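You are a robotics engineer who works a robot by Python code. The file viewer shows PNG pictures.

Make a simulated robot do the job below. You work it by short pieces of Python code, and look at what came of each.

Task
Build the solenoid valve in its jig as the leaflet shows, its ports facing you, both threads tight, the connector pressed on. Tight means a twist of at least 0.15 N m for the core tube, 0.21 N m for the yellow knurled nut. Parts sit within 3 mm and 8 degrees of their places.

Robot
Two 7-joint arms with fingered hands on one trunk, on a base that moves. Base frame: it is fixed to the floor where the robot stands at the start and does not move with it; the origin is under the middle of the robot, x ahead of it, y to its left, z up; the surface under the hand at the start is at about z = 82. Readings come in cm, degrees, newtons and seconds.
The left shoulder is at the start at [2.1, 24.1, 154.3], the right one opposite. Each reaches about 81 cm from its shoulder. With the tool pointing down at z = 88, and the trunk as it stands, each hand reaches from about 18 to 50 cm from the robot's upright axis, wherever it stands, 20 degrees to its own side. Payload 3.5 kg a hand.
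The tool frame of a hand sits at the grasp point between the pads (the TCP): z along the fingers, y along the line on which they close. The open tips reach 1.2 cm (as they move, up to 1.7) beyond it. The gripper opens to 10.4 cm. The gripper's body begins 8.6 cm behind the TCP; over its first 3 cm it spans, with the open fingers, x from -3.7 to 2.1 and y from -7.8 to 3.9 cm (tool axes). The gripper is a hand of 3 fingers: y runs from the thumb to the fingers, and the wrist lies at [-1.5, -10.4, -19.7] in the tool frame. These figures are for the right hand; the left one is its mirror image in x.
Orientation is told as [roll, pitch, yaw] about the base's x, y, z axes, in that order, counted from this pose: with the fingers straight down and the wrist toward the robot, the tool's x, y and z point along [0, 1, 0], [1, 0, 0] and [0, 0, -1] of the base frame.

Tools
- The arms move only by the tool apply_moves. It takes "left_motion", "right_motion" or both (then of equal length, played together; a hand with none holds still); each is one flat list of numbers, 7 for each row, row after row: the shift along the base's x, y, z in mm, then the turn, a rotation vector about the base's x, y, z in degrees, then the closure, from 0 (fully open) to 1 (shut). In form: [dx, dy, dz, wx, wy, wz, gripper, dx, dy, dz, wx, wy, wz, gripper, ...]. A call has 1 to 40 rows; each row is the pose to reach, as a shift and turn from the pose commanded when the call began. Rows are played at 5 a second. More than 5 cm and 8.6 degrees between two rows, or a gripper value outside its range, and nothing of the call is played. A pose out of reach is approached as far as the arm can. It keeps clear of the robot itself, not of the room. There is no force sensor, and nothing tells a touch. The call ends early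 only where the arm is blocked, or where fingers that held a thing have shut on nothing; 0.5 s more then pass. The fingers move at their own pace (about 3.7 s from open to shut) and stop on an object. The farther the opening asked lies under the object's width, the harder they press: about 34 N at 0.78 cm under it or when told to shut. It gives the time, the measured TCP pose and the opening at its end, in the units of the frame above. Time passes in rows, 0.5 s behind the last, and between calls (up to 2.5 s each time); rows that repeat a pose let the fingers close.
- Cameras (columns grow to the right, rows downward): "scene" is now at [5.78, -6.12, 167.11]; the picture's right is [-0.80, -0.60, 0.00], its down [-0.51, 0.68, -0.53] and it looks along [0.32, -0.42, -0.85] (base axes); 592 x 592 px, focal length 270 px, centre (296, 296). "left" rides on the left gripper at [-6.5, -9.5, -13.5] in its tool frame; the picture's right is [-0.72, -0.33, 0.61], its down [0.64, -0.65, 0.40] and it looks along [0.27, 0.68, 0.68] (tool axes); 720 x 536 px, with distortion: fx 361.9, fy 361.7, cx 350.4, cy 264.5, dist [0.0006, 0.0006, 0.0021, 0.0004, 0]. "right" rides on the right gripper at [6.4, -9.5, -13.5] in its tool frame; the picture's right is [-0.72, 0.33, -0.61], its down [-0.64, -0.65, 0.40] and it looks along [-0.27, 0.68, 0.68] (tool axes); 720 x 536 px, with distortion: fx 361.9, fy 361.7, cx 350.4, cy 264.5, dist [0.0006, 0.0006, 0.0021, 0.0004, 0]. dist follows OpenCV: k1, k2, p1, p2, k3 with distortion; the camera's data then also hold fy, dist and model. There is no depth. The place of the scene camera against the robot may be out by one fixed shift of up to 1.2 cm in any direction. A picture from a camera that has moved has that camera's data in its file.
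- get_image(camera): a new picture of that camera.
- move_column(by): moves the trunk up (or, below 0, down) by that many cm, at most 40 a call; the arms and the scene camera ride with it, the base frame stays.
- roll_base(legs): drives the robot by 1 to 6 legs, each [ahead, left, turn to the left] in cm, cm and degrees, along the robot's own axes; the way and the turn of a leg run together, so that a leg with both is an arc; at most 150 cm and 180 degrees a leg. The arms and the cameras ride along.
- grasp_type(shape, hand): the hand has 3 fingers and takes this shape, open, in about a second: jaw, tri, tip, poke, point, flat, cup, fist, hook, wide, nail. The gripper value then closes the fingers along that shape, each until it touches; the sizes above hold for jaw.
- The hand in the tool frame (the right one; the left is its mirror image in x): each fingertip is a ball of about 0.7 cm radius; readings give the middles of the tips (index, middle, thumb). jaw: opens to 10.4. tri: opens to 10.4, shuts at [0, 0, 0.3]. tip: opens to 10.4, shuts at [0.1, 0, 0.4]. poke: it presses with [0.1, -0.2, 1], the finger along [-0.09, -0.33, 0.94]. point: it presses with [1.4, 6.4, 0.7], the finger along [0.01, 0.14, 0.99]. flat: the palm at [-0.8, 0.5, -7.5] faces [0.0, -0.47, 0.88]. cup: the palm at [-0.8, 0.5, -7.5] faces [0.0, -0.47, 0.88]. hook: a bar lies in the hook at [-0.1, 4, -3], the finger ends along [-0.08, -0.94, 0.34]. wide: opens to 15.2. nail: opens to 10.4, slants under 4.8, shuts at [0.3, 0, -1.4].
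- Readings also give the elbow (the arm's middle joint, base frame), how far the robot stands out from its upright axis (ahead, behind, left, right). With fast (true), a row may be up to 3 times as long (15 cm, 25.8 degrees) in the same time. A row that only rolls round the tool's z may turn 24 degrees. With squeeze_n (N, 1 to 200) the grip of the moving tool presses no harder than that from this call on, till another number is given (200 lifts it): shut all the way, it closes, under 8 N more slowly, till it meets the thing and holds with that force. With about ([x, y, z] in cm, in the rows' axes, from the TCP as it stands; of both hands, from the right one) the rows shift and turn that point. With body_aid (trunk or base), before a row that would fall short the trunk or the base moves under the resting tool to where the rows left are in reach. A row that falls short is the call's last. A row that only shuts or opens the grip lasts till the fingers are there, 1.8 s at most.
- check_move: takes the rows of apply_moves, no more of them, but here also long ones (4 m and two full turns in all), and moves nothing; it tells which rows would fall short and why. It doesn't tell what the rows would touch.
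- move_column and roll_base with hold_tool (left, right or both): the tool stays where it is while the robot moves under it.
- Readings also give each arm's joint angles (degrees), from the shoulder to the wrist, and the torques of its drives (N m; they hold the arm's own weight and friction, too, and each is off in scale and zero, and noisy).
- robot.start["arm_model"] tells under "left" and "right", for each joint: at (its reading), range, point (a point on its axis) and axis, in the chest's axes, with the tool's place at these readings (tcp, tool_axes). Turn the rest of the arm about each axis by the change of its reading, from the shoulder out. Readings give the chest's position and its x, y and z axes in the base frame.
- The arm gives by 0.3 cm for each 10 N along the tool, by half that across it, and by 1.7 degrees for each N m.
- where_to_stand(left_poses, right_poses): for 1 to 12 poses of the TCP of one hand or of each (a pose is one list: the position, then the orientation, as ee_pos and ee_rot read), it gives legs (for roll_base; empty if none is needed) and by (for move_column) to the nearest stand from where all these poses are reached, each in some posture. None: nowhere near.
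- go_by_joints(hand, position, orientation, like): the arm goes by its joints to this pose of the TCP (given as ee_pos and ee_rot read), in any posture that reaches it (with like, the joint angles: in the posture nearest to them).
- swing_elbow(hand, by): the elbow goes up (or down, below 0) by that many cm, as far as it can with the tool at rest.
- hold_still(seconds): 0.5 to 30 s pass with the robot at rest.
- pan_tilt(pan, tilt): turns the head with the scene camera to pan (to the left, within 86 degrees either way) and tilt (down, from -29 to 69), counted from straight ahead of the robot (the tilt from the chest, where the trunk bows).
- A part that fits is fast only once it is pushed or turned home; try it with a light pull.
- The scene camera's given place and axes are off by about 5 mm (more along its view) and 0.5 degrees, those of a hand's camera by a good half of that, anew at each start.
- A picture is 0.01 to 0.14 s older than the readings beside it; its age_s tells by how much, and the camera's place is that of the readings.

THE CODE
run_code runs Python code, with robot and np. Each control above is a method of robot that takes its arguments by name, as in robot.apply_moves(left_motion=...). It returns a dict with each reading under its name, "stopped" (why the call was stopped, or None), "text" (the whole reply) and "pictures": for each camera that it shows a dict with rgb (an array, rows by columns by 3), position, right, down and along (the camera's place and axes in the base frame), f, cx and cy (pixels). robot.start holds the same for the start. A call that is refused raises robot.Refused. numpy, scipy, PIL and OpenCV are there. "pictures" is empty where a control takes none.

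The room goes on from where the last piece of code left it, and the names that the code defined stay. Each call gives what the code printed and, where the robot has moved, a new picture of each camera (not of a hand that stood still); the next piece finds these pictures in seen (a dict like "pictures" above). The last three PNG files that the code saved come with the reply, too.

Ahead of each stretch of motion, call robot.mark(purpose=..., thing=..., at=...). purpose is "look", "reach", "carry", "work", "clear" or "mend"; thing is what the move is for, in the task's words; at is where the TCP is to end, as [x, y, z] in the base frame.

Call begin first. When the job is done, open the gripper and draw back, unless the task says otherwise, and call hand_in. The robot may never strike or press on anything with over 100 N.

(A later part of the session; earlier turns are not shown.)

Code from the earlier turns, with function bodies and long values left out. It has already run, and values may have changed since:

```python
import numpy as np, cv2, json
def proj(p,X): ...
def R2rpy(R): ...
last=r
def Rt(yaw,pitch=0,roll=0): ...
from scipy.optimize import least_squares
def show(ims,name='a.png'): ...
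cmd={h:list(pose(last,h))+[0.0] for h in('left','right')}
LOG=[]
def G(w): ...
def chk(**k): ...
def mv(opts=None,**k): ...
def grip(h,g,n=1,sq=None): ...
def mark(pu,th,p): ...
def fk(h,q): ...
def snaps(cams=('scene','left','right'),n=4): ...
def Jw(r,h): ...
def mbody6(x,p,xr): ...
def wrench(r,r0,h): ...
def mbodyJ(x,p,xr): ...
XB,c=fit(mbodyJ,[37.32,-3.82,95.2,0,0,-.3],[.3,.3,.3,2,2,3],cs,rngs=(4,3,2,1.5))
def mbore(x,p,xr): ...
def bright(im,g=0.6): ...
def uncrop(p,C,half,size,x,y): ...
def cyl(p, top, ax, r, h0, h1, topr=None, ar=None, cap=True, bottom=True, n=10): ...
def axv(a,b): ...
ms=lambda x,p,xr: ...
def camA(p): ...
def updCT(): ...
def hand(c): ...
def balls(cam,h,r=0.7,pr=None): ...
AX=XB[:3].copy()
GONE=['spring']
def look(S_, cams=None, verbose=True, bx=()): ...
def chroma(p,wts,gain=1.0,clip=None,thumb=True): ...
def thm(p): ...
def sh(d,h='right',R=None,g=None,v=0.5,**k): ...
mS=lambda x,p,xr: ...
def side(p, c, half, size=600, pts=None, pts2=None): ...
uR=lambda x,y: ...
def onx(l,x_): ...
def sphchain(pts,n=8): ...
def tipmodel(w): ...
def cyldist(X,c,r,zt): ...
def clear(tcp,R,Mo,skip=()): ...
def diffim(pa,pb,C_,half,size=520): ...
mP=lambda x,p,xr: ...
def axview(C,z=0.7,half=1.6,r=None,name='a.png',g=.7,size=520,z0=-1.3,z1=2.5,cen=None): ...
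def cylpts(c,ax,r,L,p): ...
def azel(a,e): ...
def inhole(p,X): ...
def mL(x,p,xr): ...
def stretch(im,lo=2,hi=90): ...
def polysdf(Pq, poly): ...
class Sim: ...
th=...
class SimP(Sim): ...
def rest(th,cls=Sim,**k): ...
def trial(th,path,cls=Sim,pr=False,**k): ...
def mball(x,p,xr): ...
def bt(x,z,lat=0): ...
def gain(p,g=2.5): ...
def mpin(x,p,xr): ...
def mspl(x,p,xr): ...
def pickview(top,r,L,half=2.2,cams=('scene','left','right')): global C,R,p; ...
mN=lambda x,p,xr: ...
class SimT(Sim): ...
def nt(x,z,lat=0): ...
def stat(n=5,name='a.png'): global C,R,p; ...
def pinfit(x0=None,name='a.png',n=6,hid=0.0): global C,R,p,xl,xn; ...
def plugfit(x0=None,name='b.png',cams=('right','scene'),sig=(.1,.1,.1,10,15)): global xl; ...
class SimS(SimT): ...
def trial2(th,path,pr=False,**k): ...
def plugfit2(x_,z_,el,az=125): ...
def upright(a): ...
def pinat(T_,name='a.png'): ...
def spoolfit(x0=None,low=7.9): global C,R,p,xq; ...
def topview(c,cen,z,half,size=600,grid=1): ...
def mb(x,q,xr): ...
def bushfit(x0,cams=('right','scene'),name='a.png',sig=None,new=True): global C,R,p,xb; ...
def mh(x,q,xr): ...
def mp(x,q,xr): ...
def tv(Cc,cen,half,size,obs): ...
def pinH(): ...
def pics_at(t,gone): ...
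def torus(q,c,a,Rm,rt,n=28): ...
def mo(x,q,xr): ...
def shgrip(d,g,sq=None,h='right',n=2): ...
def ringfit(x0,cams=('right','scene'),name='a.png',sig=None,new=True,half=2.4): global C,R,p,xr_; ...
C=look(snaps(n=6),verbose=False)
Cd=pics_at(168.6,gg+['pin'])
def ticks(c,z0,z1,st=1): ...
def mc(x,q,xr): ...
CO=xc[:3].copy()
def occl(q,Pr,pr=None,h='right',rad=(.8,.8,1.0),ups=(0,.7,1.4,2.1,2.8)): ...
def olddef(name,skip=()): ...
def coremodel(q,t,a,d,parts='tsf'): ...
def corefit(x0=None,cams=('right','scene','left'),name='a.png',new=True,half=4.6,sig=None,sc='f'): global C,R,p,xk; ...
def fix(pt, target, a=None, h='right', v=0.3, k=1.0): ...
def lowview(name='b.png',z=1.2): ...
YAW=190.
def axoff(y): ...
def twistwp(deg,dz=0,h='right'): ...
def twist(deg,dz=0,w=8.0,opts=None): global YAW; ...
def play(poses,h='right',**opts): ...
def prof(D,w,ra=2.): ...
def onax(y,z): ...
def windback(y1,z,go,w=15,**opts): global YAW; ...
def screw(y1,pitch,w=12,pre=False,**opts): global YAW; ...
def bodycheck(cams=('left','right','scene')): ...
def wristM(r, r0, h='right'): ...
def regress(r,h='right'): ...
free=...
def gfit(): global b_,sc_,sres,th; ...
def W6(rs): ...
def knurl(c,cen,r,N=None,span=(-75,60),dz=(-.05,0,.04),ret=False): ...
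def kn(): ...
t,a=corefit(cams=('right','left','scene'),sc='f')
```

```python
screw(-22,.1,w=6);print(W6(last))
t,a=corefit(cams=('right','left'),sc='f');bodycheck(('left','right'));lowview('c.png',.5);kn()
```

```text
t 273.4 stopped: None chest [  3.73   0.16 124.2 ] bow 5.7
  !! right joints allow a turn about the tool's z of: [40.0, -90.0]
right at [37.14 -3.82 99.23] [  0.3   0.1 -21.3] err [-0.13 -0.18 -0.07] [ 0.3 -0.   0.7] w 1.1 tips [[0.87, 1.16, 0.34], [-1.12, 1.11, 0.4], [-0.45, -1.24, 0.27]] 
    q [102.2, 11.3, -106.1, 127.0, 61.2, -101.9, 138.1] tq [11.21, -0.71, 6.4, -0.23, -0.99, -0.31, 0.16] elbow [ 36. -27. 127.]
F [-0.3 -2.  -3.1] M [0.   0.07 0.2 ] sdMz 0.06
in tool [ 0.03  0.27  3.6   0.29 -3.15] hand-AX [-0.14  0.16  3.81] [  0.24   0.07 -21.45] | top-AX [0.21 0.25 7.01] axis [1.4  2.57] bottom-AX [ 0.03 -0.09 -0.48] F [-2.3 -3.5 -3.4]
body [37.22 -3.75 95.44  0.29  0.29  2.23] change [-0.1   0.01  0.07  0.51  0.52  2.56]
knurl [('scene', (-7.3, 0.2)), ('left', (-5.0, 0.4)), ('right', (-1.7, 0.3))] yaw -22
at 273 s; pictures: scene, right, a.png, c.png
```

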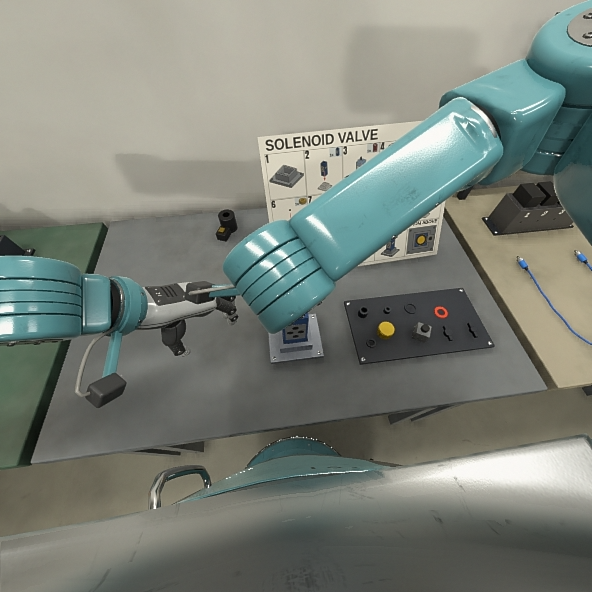

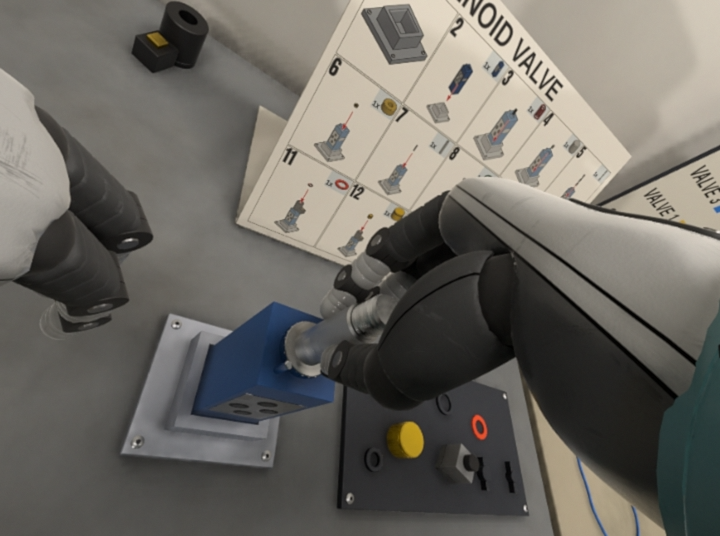

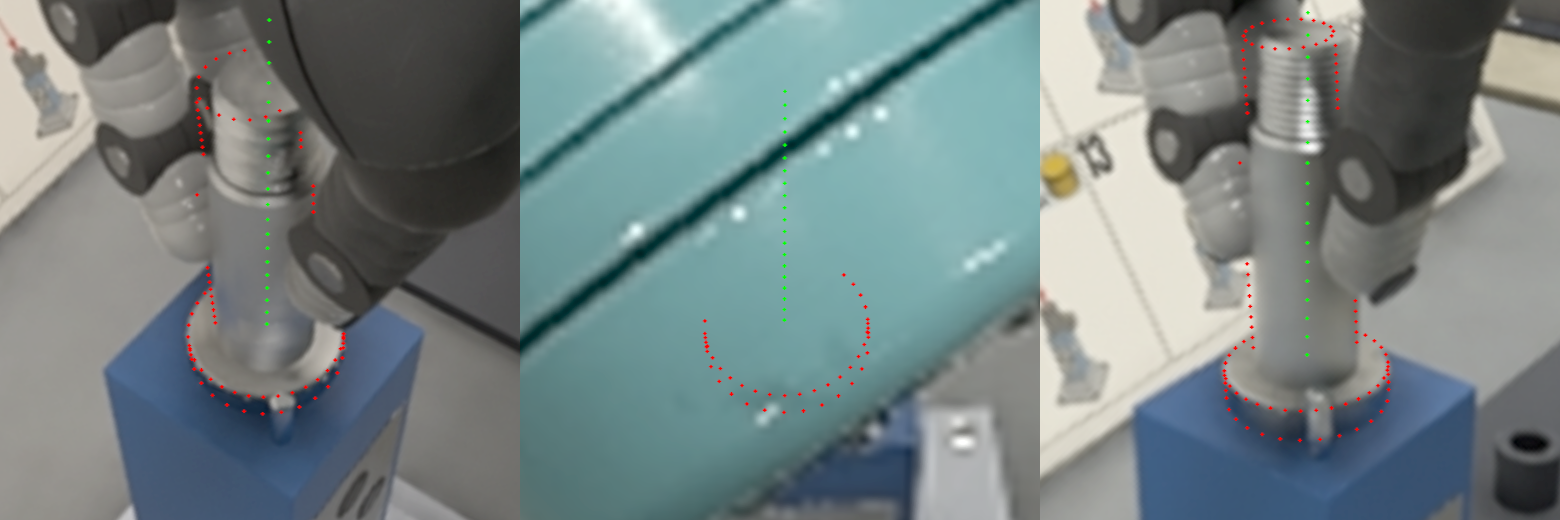

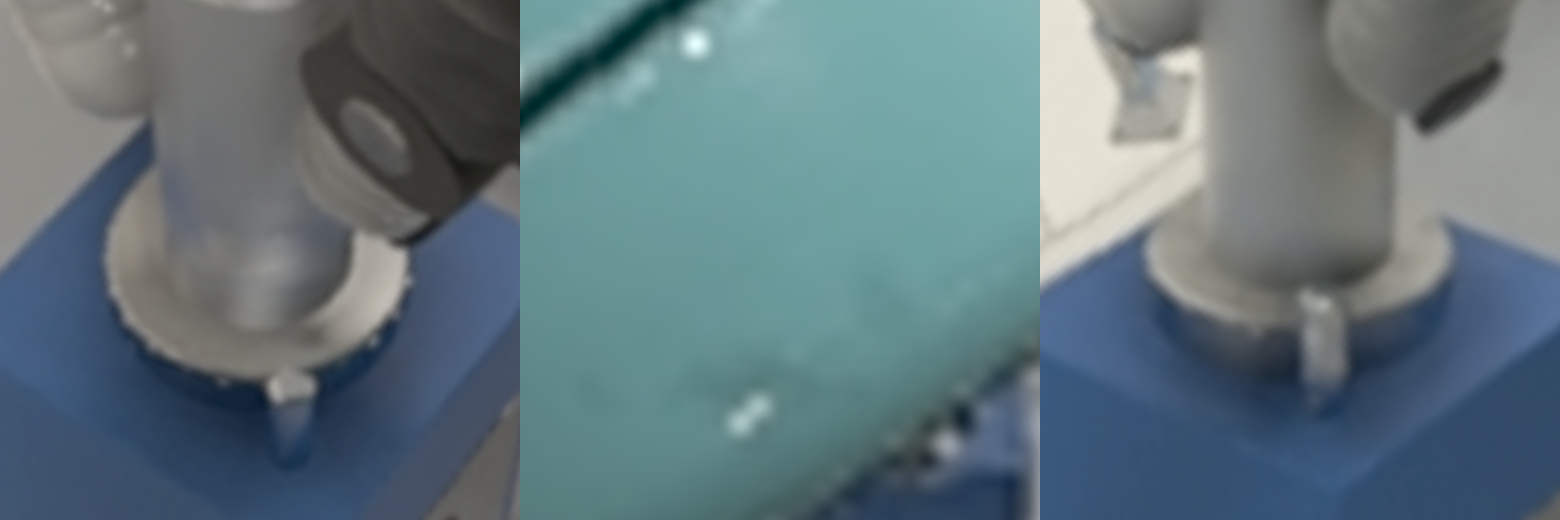

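```python
t,a=corefit([-.1,.2,3.6,0,0],cams=('right','left'),new=False,sig=[.1,.1,.1,.7,.7]);kn();rD=last
screw(-32,.0,w=3);print(W6(last));rE=last
t,a=corefit([-.1,.2,3.6,0,0],cams=('right','left'),sig=[.1,.1,.1,.7,.7]);bodycheck(('left','right'));lowview('c.png',.5);kn()
```

```text
in tool [-0.09  0.24  3.59 -0.17 -0.43] hand-AX [-0.14  0.16  3.81] [  0.24   0.07 -21.45] | top-AX [0.04 0.   7.  ] axis [-0.02  0.2 ] bottom-AX [ 0.05 -0.03 -0.5 ] F [-2.3 -3.5 -3.4]
knurl [('scene', (-6.8, 0.2)), ('left', (-5.2, 0.6)), ('right', (-6.1, 1.1))] yaw -22
t 275.1 stopped: None chest [  3.67   0.19 124.35] bow 5.7
  !! right joints allow a turn about the tool's z of: [30.0, -100.0]
right at [37.06 -3.78 99.33] [  0.3  -0.2 -31.7] err [-0.23 -0.16  0.03] [ 0.1 -0.3  0.3] w 0.86 tips [[0.85, 1.52, 0.32], [-0.85, 0.01, 0.0], [-0.16, -1.01, 0.31]] 
    q [101.1, 8.3, -105.0, 123.2, 66.3, -106.5, 146.6] tq [11.5, -1.14, 6.15, -1.12, -1.33, -0.03, 0.24] elbow [ 36. -25. 126.]
F [-3.2 -3.9 -0.3] M [0.05 0.02 0.22] sdMz 0.06
in tool [ 0.02  0.25  3.54 -0.49  0.7 ] hand-AX [-0.32  0.04  3.94] [  0.25  -0.2  -31.72] | top-AX [-0.16 -0.1   7.08] axis [-1.09 -0.45] bottom-AX [-0.02 -0.04 -0.42] F [-5.  -4.9 -0.3]
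body [37.42 -3.54 95.47 -0.51  1.32  1.99] change [ 0.11  0.21  0.1  -0.28  1.55  2.32]
knurl [('scene', (4.8, 1.3)), ('left', (0.8, 0.6)), ('right', (-7.4, 0.8))] yaw -32
at 275 s; pictures: scene, right, a.png, c.png
```

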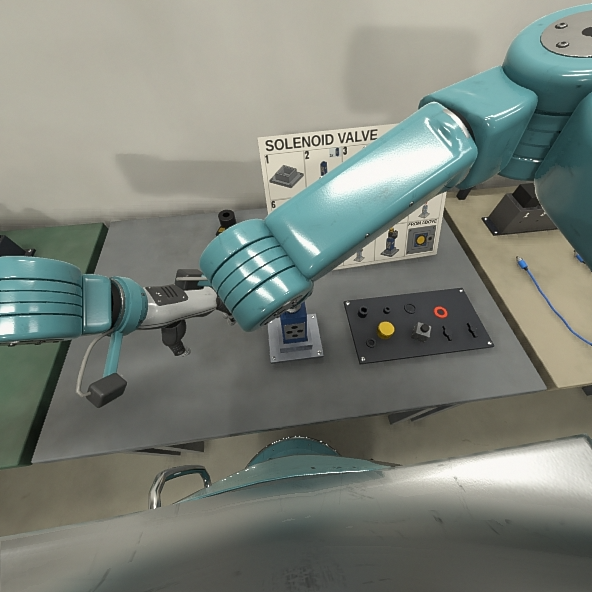

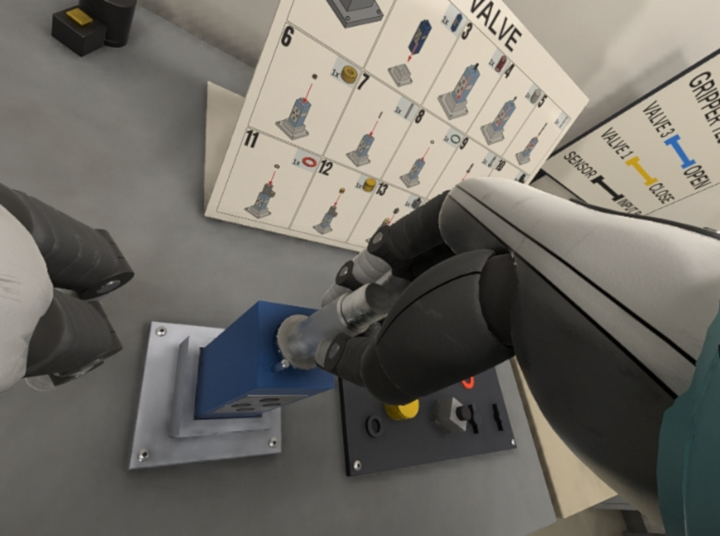

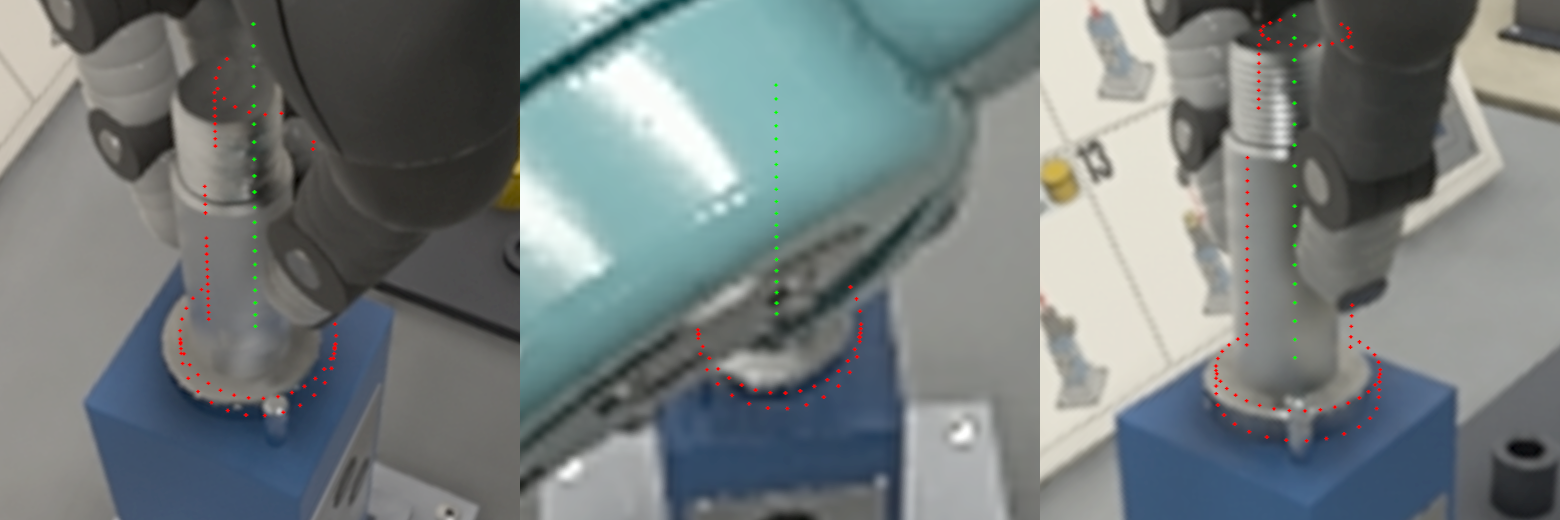

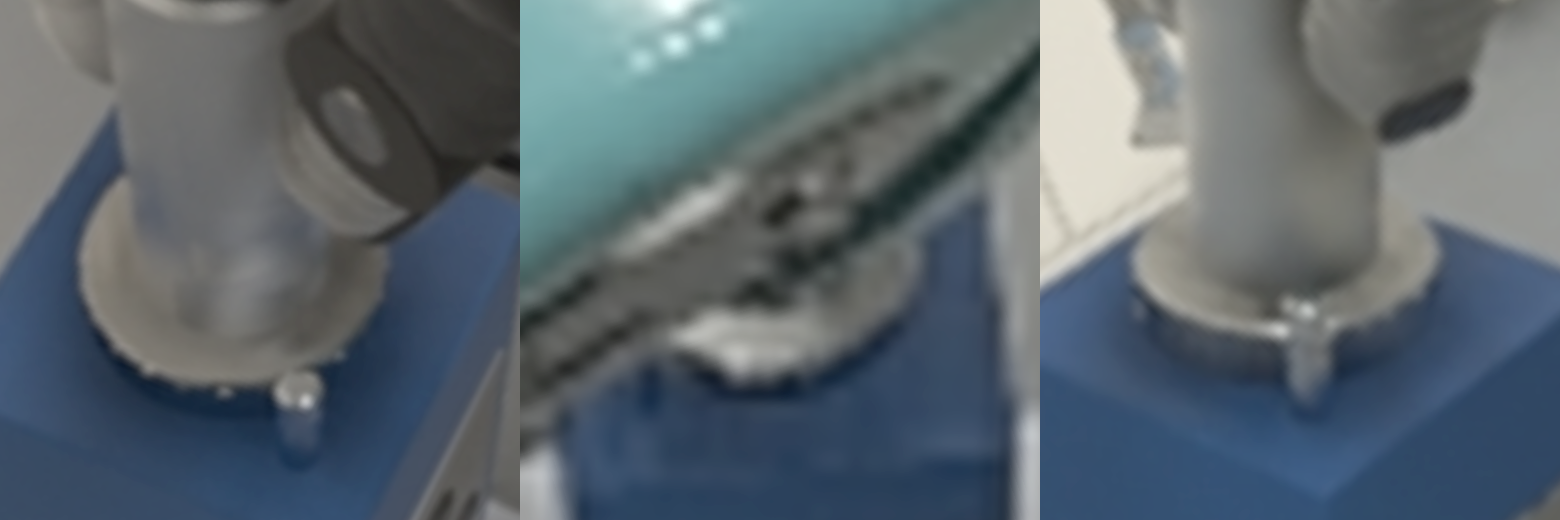

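```python
grip('right',G(3.5));r0=last;print(W6(last));free.append(len(LOG)-1)
t,a=corefit([-.1,.2,3.5,0,0],cams=('right','left'),sig=[.1,.1,.1,.7,.7]);bodycheck(('left','right'));lowview('c.png',.5);kn()
def Mr(r):
    d=(np.array(r['right_joint torques'])-b_)/sc_-regress(r)@th
    p_,R_,pts,ax=fk('right',np.array(r['right_joint angles']));Mw=np.linalg.solve(ax[4:],-d[4:])
    rr=p_+R_@[0,.2,.4]-pts[5];return (Mw@R_).round(2),round(float(Mw@rr/-(rr@R_[:,2])),2)
for i in (100,101,102,104,106,108,109,111,112,113,114,115): print(i,Mr(LOG[i][0]),W6(LOG[i][0]))
```

```text
t 276.7 stopped: None chest [  3.71   0.25 124.42] bow 5.7
  !! right joints allow a turn about the tool's z of: [30.0, -100.0]
right at [37.42 -3.61 99.37] [  0.4  -0.2 -31.9] err [0.13 0.01 0.07] [ 0.2 -0.4  0.1] w 3.42 tips [[0.9, 2.56, 0.4], [-0.9, 2.53, 0.46], [-0.01, -2.49, 0.3]] 
    q [101.1, 8.1, -104.9, 122.7, 66.3, -106.4, 146.4] tq [10.79, -0.61, 5.24, 0.12, -0.35, -0.39, -0.16] elbow [ 36. -25. 126.]
F [ 0.4  0.  -0.8] M [ 0.02 -0.01 -0.04] sdMz 0.06
in tool [-0.18  0.17  3.59 -0.05 -0.66] hand-AX [-0.02  0.25  3.84] [  0.17  -0.27 -32.11] | top-AX [0.03 0.04 7.02] axis [-0.01  0.59] bottom-AX [ 0.03 -0.04 -0.48] F [0. 0. 0.]
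body [37.27 -3.86 95.35 -0.2  -0.18  0.01] change [-0.05 -0.1  -0.02  0.02  0.06  0.34]
knurl [('scene', (-0.9, 0.6)), ('left', (6.9, 1.5)), ('right', (-5.8, 1.4))] yaw -32
100 (array([-0.62,  0.09, -0.11]), 0.11) F [ 0.2 -0.5  4.4] M [0.04 0.11 0.06] sdMz 0.06
101 (array([-0.51, -0.36,  0.13]), 0.1) F [2.6 1.6 1.9] M [0.01 0.09 0.12] sdMz 0.08
102 (array([-0.45,  0.07,  0.01]), -0.01) F [-0.1 -0.1  3.8] M [ 0.05 -0.04  0.03] sdMz 0.07
104 (array([ 0.15, -0.91,  0.34]), 0.13) F [-2.8 -4.2  0.3] M [0.06 0.01 0.16] sdMz 0.06
106 (array([ 0.09, -0.47,  0.16]), 0.08) F [-1.4 -2.5 -0. ] M [0.08 0.02 0.12] sdMz 0.06
108 (array([-0.13, -0.85,  0.34]), 0.12) F [-3.3 -4.   3.1] M [ 0.08 -0.03  0.17] sdMz 0.06
109 (array([-0.02, -0.01,  0.06]), -0.05) F [-0.1  0.1  0.1] M [-0.02 -0.01 -0.06] sdMz 0.06
111 (array([ 0.46, -0.62,  0.21]), 0.09) F [ 2.  -3.8  1.2] M [-0.02  0.01  0.08] sdMz 0.07
112 (array([ 0.33, -0.51,  0.16]), 0.08) F [ 0.5 -3.  -0.6] M [0.   0.05 0.09] sdMz 0.07
113 (array([ 0.35, -0.45,  0.01]), 0.21) F [-0.3 -2.  -3.1] M [0.   0.07 0.2 ] sdMz 0.06
114 (array([ 0.22, -0.95,  0.28]), 0.21) F [-3.2 -3.9 -0.3] M [0.05 0.02 0.22] sdMz 0.06
115 (array([0.02, 0.06, 0.02]), -0.05) F [ 0.4  0.  -0.8] M [ 0.02 -0.01 -0.04] sdMz 0.06
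at 277 s; pictures: scene, right, a.png, c.png
```

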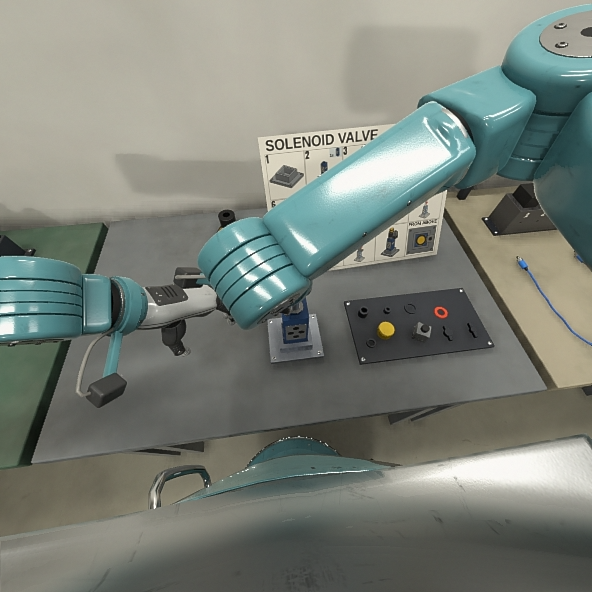

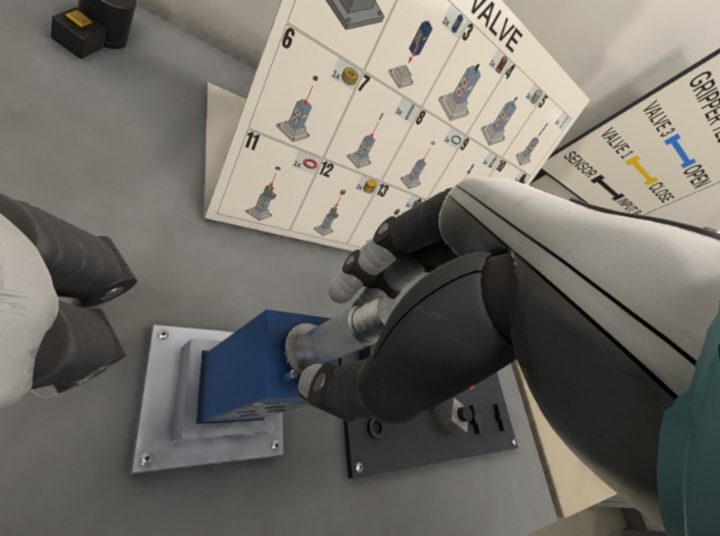

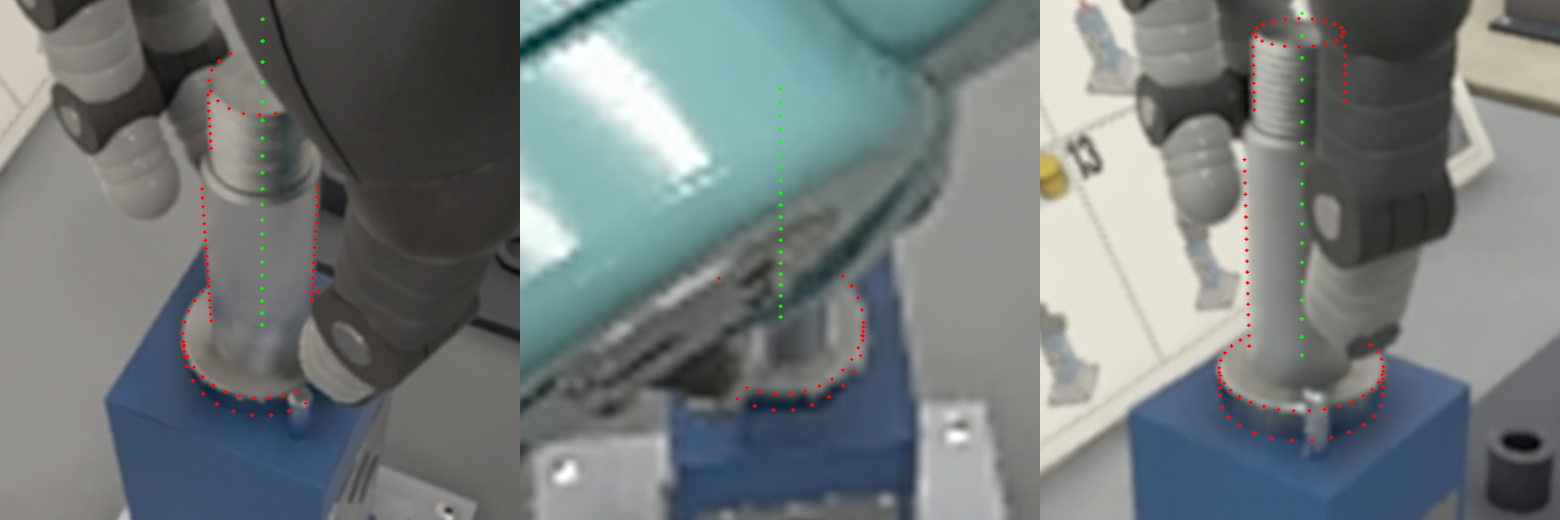

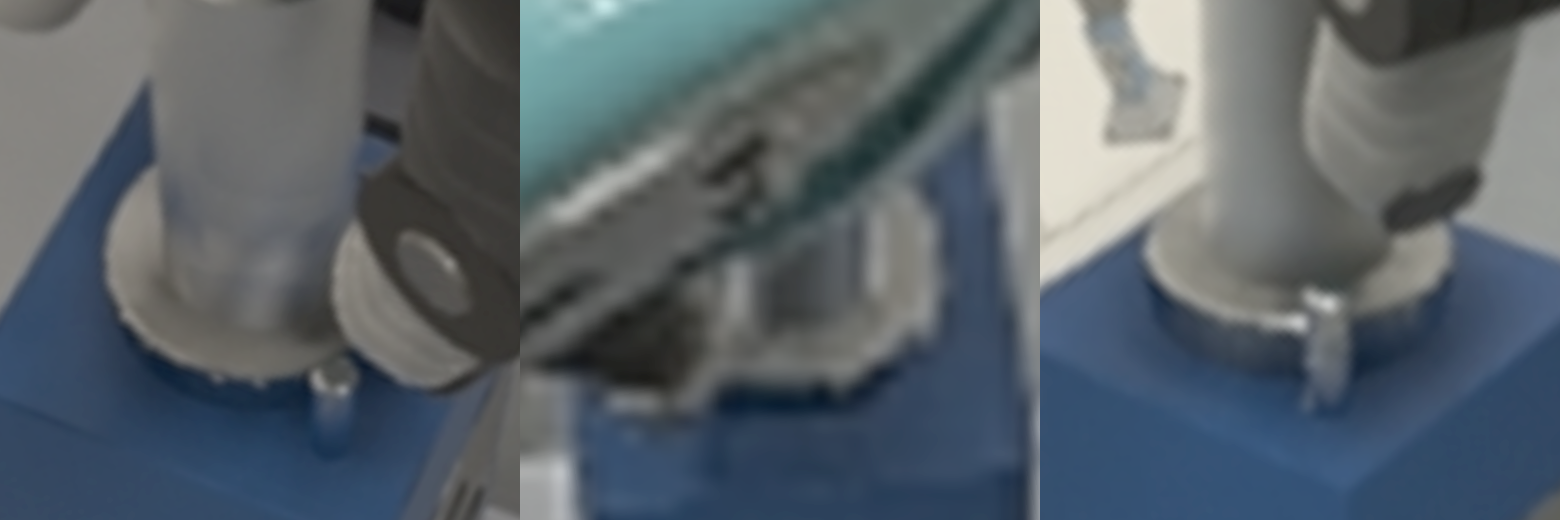

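```python
ECC=np.array([-.03,.2,0])
windback(75,99.3,G(3.5));r0=last;print(W6(last));free.append(len(LOG)-1)
t,a=corefit([-.05,.2,3.5,0,0],sig=[.1,.1,.1,.7,.7],sc='tsf');x=bodycheck();lowview('c.png',.5);kn()
```

```text
t 279.4 stopped: None chest [  3.75   0.13 124.24] bow 5.7
  !! right joints allow a turn about the tool's z of: [0.0, 0.0]
right at [37.22 -4.   99.35] [ 0.4  0.  75.1] err [-0.1  -0.1   0.05] [0.1 0.4 0.1] w 3.43 tips [[0.9, 2.56, 0.4], [-0.9, 2.53, 0.46], [-0.01, -2.49, 0.3]] 
    q [120.5, 32.4, -129.2, 124.9, 79.5, -21.9, 21.4] tq [10.46, -0.76, 5.17, -0.47, -0.08, 0.57, -0.09] elbow [ 31. -38. 133.]
F [ 0.2  0.5 -0.6] M [0.03 0.06 0.04] sdMz 0.08
in tool [-0.09  0.31  3.36  0.29 -0.46] hand-AX [-0.14 -0.3   4.07] [ 0.28 -0.07 74.99] | top-AX [ 0.02 -0.    7.04] axis [-0.11  0.26] bottom-AX [ 0.04 -0.04 -0.46] F [0. 0. 0.]
body [37.27 -3.85 95.35 -0.1  -0.   -0.72] change [-0.05 -0.1  -0.02  0.13  0.23 -0.39]
knurl [('scene', (-3.6, 0.9)), ('left', (-6.8, 1.3)), ('right', (-5.8, 2.8))] yaw 75
at 279 s; pictures: scene, right, a.png, c.png
```

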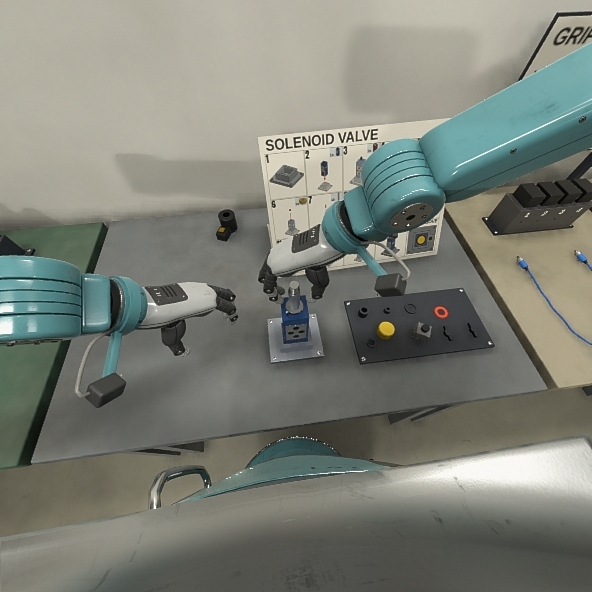

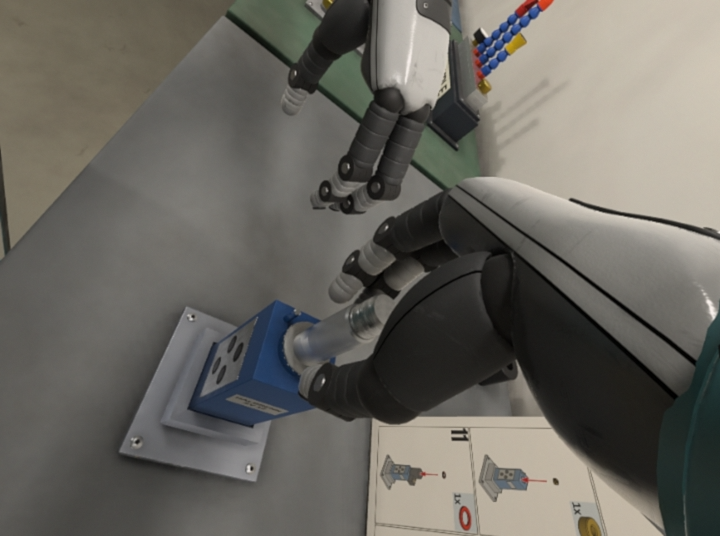

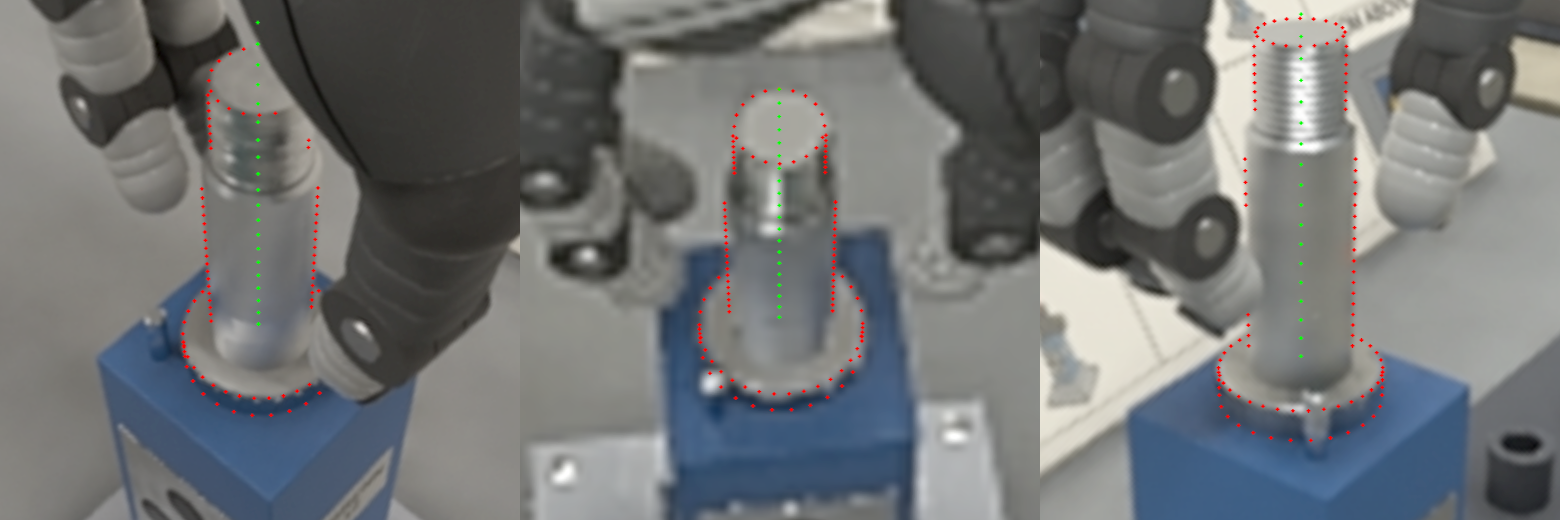

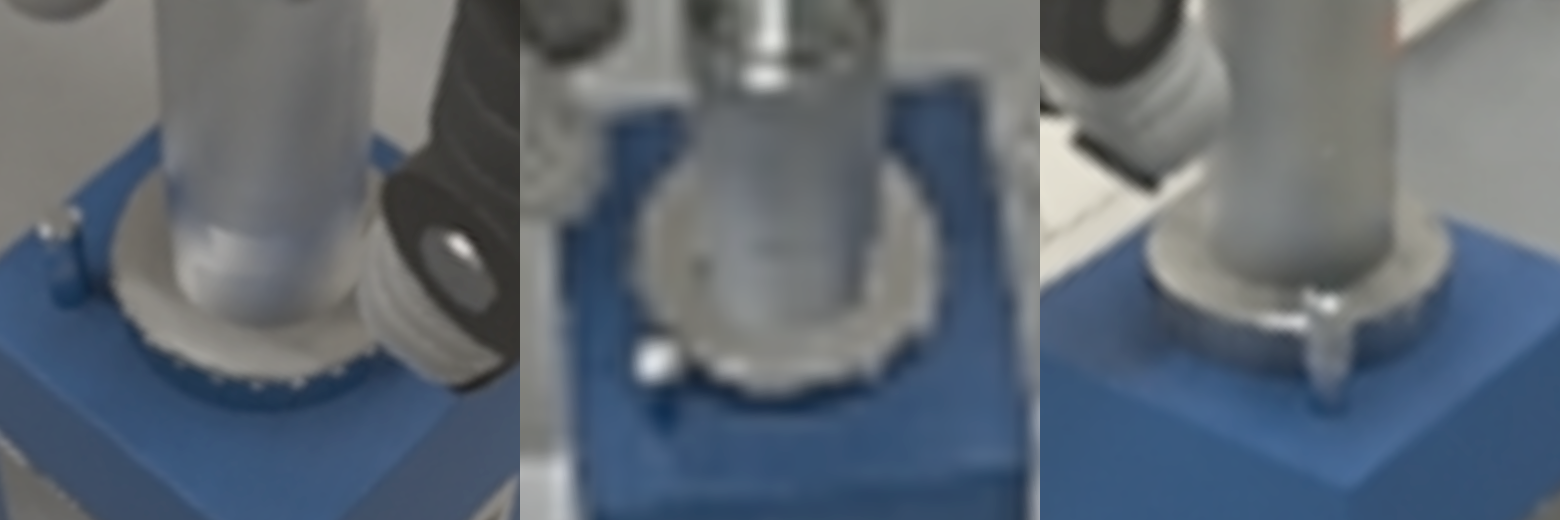

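```python
XB0=XB.copy();AX0=AX.copy()
XB=np.array([37.28,-3.84,95.36,-.12,-.05,-.6])
screw(53,.0,w=4,pre=True,squeeze_n=24);print(W6(last),Mr(last))
t,a=corefit([-.1,.2,3.4,0,0],sig=[.15,.15,.1,.7,.7],sc='tsf');x=bodycheck();lowview('c.png',.5);kn()
```

```text
t 282.7 stopped: None chest [  3.72   0.12 124.25] bow 5.7
  !! right joints allow a turn about the tool's z of: [120.0, -20.0]
right at [37.26 -3.86 99.3 ] [ 0.2 -0.1 53.1] err [-0.03  0.01 -0.  ] [0.2 0.1 0.1] w 0.84 tips [[0.96, 0.99, 0.39], [-0.9, 1.3, 0.27], [-0.45, -1.24, 0.17]] 
    q [111.0, 35.6, -117.9, 132.3, 51.6, -43.8, 62.3] tq [10.35, -0.24, 5.44, -0.93, -0.62, -0.1, -0.07] elbow [ 32. -39. 130.]
F [-2.   0.6 -0.2] M [0.03 0.1  0.18] sdMz 0.07 (array([ 0.24,  0.56, -0.47]), 0.15)
in tool [-0.1   0.2   3.62  0.12 -0.89] hand-AX [-0.23 -0.16  3.82] [ 0.27 -0.19 53.24] | top-AX [-0.07 -0.04  7.03] axis [-0.54  0.32] bottom-AX [ 0.   -0.09 -0.47] F [-2.3  1.8 -1. ]
body [37.32 -3.85 95.32  0.03 -0.03 -1.09] change [ 0.04 -0.01 -0.04  0.15  0.02 -0.49]
knurl [('scene', (-4.5, 1.0)), ('left', (6.4, 1.7)), ('right', (-7.1, 4.3))] yaw 53
at 283 s; pictures: scene, right, a.png, c.png
```

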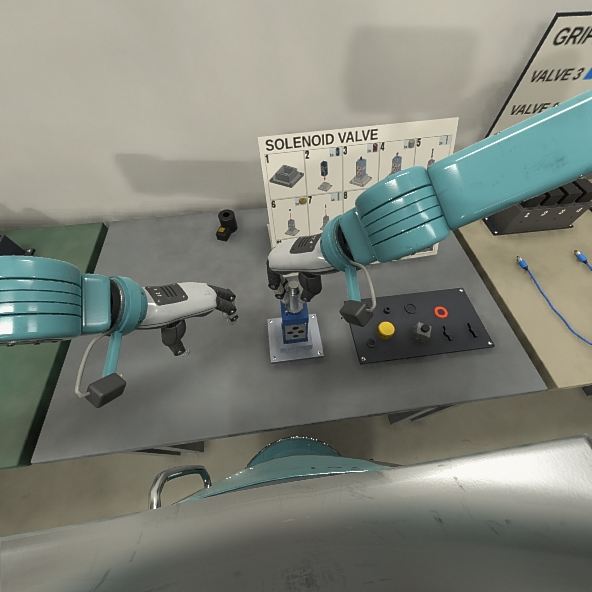

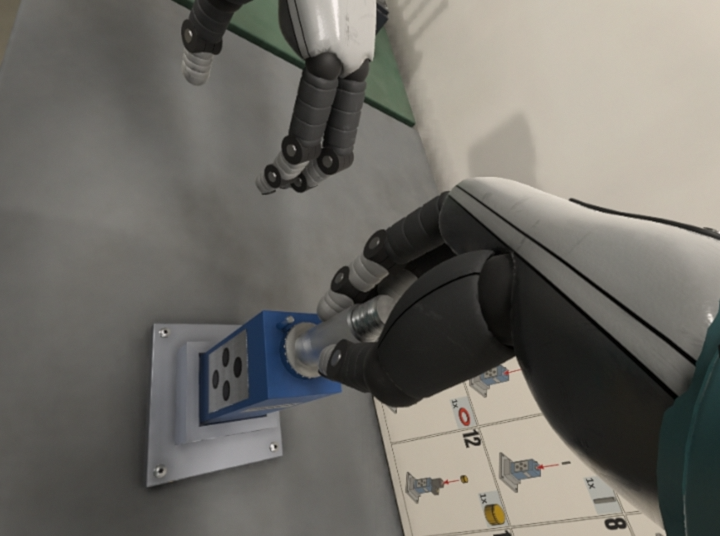

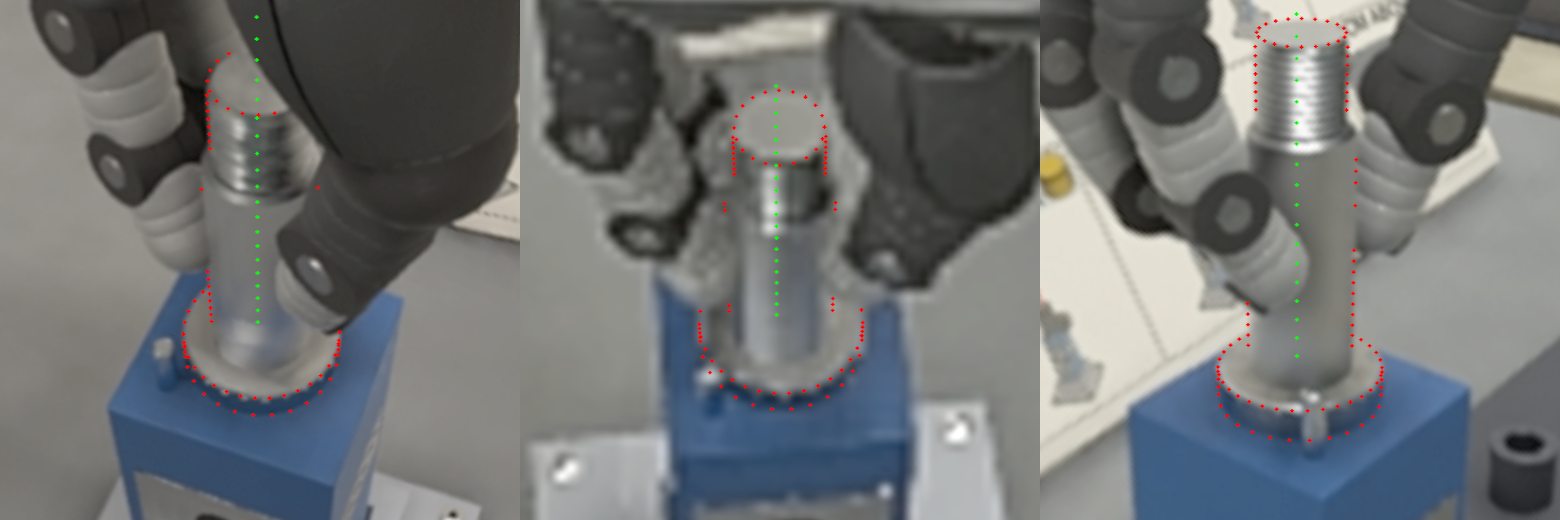

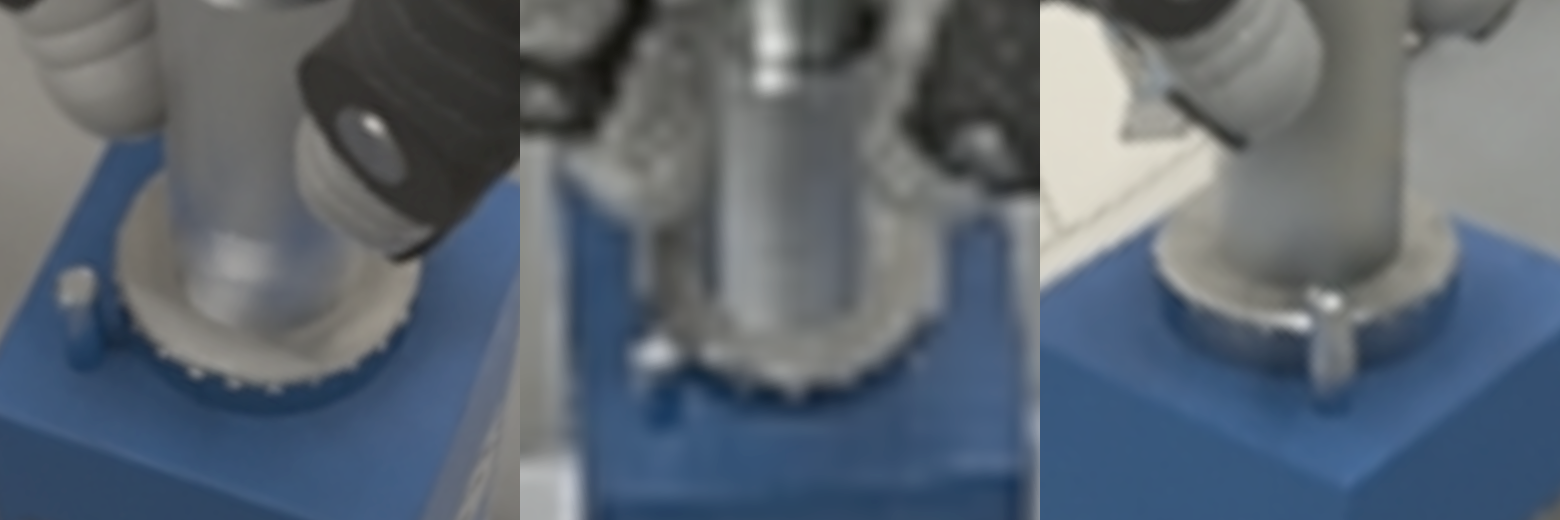

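```python
screw(39,.0,w=4,squeeze_n=28);print(W6(last),Mr(last))
t,a=corefit([-.1,.2,3.6,0,0],sig=[.15,.15,.1,.7,.7],sc='f');x=bodycheck();lowview('c.png',.5);kn()
```

```text
t 284.3 stopped: None chest [  3.72   0.13 124.25] bow 5.7
  !! right joints allow a turn about the tool's z of: [100.0, -30.0]
right at [37.07 -3.77 99.4 ] [ 0.3  0.3 39.3] err [-0.2   0.07  0.1 ] [0.  0.4 0.3] w 0.85 tips [[0.84, 1.0, 0.39], [-1.25, 1.18, 0.28], [-0.45, -1.24, 0.17]] 
    q [107.4, 33.1, -113.7, 135.1, 46.3, -57.8, 79.3] tq [11.5, 0.47, 5.4, -1.25, -0.71, -0.58, -0.03] elbow [ 32. -38. 128.]
F [-2.4  2.6 -2.2] M [ 0.02 -0.01  0.24] sdMz 0.07 (array([ 0.24,  0.68, -0.61]), 0.23)
in tool [-0.27  0.29  3.63 -0.17 -0.54] hand-AX [-0.4  -0.05  3.79] [ 0.21  0.05 39.33] | top-AX [-0.03 -0.06  7.03] axis [-0.31  0.18] bottom-AX [ 0.01 -0.08 -0.47] F [-2.6  4.2 -4.4]
body [37.36 -3.83 95.35 -0.06  0.26 -0.82] change [ 0.08  0.01 -0.01  0.06  0.31 -0.22]
knurl [('scene', (6.4, 1.3)), ('left', (5.6, 1.8)), ('right', (5.2, 2.7))] yaw 39
at 284 s; pictures: scene, right, a.png, c.png
```

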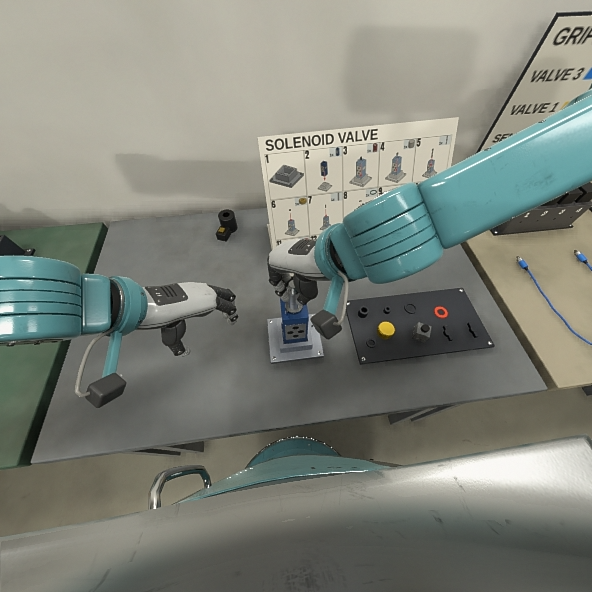

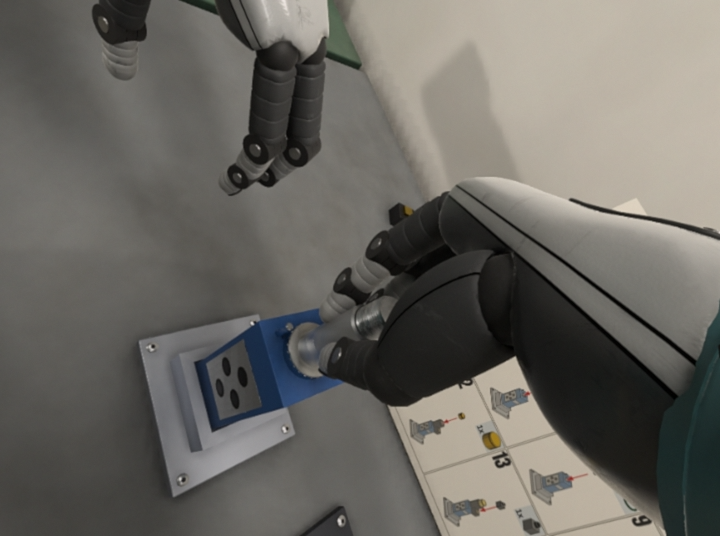

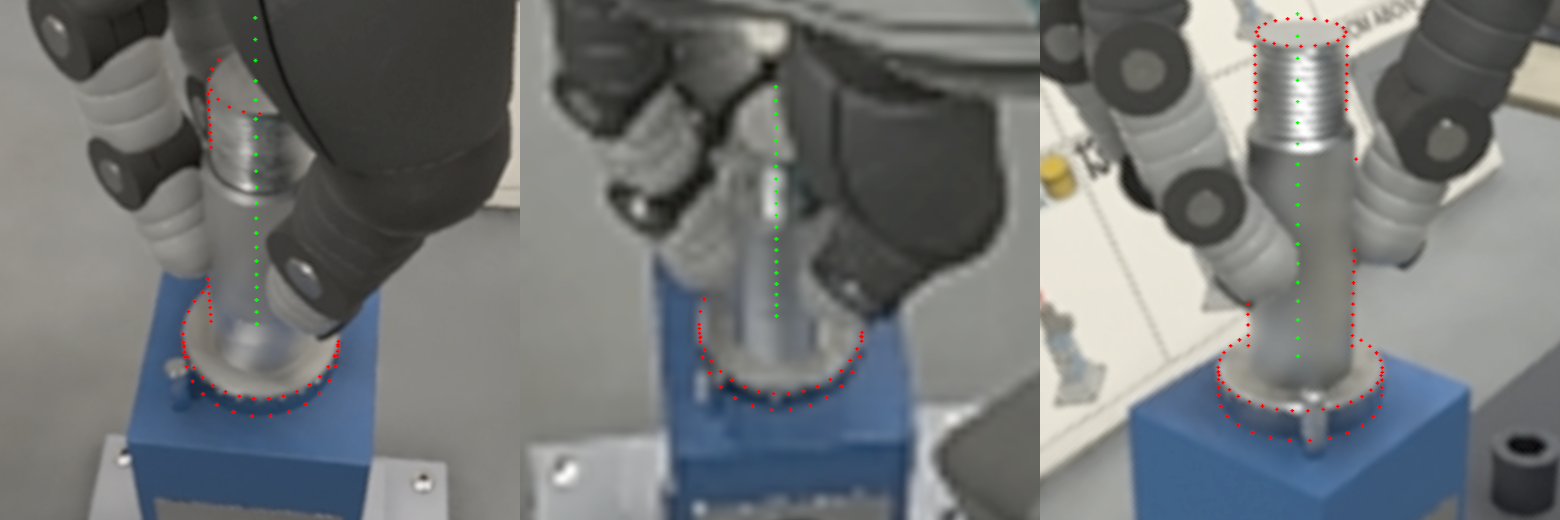

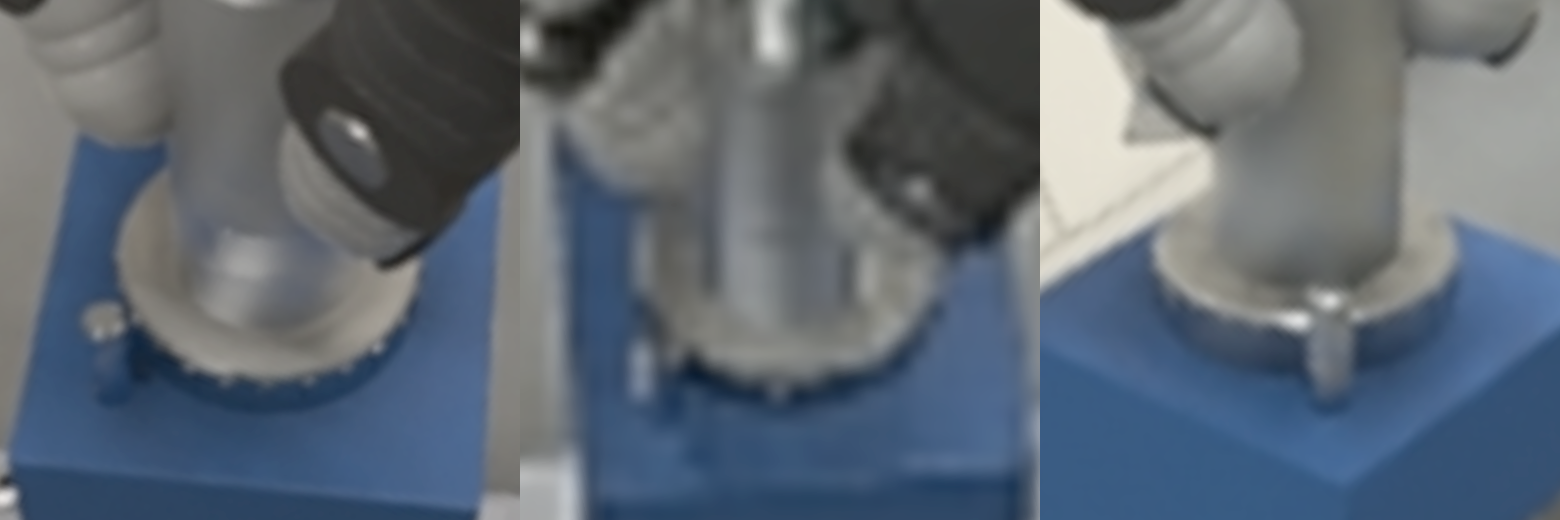

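```python
OBR=np.array([35.,-19.,97.5])
mark('clear','core tube',OBR)
grip('right',G(4.0));print(W6(last),Mr(last));free.append(len(LOG)-1)
C=look(snaps(),verbose=False);print(R2rpy(hand(C['right'])[1]));Ch=C
P=cmd['right'][0]
K=dict(right=[(P+[0,0,5.5],None,None,2.0),((36.5,-11,104.5),Rt(48),None),(OBR,Rt(55),None)])
chk(**K);mv(**K)
C=look(snaps(),verbose=False);x=bodycheck();lowview('c.png',.5)
CS=[pics_at(t_,GONE[:])['right'] for t_ in (217.5,221.3,270.7,273.4,276.7)]+[C['scene']]
show([bright(side(c_,[73,10.5,84],6,520),.45) for c_ in CS[:3]],'a.png');show([bright(side(c_,[73,10.5,84],6,520),.45) for c_ in CS[3:]],'b.png')
```

```text
t 285.9 stopped: None chest [  3.75   0.12 124.24] bow 5.7
  !! right joints allow a turn about the tool's z of: [100.0, -30.0]
right at [37.15 -3.93 99.24] [ 0.2  0.2 39. ] err [-0.12 -0.09 -0.06] [ 0.   0.3 -0. ] w 4.19 tips [[0.83, 2.64, 0.43], [-0.87, 2.71, 0.43], [-0.14, -2.81, 0.22]] 
    q [107.6, 33.1, -113.7, 134.9, 46.4, -58.1, 79.5] tq [10.41, -1.16, 5.03, 0.31, -0.4, 0.26, -0.09] elbow [ 32. -38. 128.]
F [ 0.4  0.1 -0.1] M [0.01 0.04 0.03] sdMz 0.07 (array([-0.01,  0.  , -0.02]), 0.02)
[ 0.22  0.13 38.83]
10 rows: every row is in reach
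right fingertips at the last pose, as now bent (base frame): [[17.5, -49.5, 97.1], [18.4, -51.0, 97.1], [13.3, -53.2, 97.3]]
t 288.4 stopped: None chest [  3.74   0.13 124.28] bow 5.7
  !! right joints allow a turn about the tool's z of: [10.0, -210.0]
right at [ 35.06 -19.09  97.62] [ 0.1  0.1 55. ] err [ 0.06 -0.09  0.12] [-0.   0.1 -0. ] w 4.15 tips [[0.83, 2.64, 0.43], [-0.87, 2.71, 0.43], [-0.14, -2.81, 0.22]] 
    q [109.3, 73.1, -121.8, 139.1, 66.9, -39.1, 18.6] tq [6.97, -2.74, 4.74, 1.19, -0.1, 0.73, -0.06] elbow [ 17. -52. 125.]
body [37.31 -3.83 95.33  0.07 -0.   -1.24] change [ 0.03  0.01 -0.03  0.19  0.05 -0.64]
at 288 s; pictures: scene, right, c.png, a.png, b.png
```

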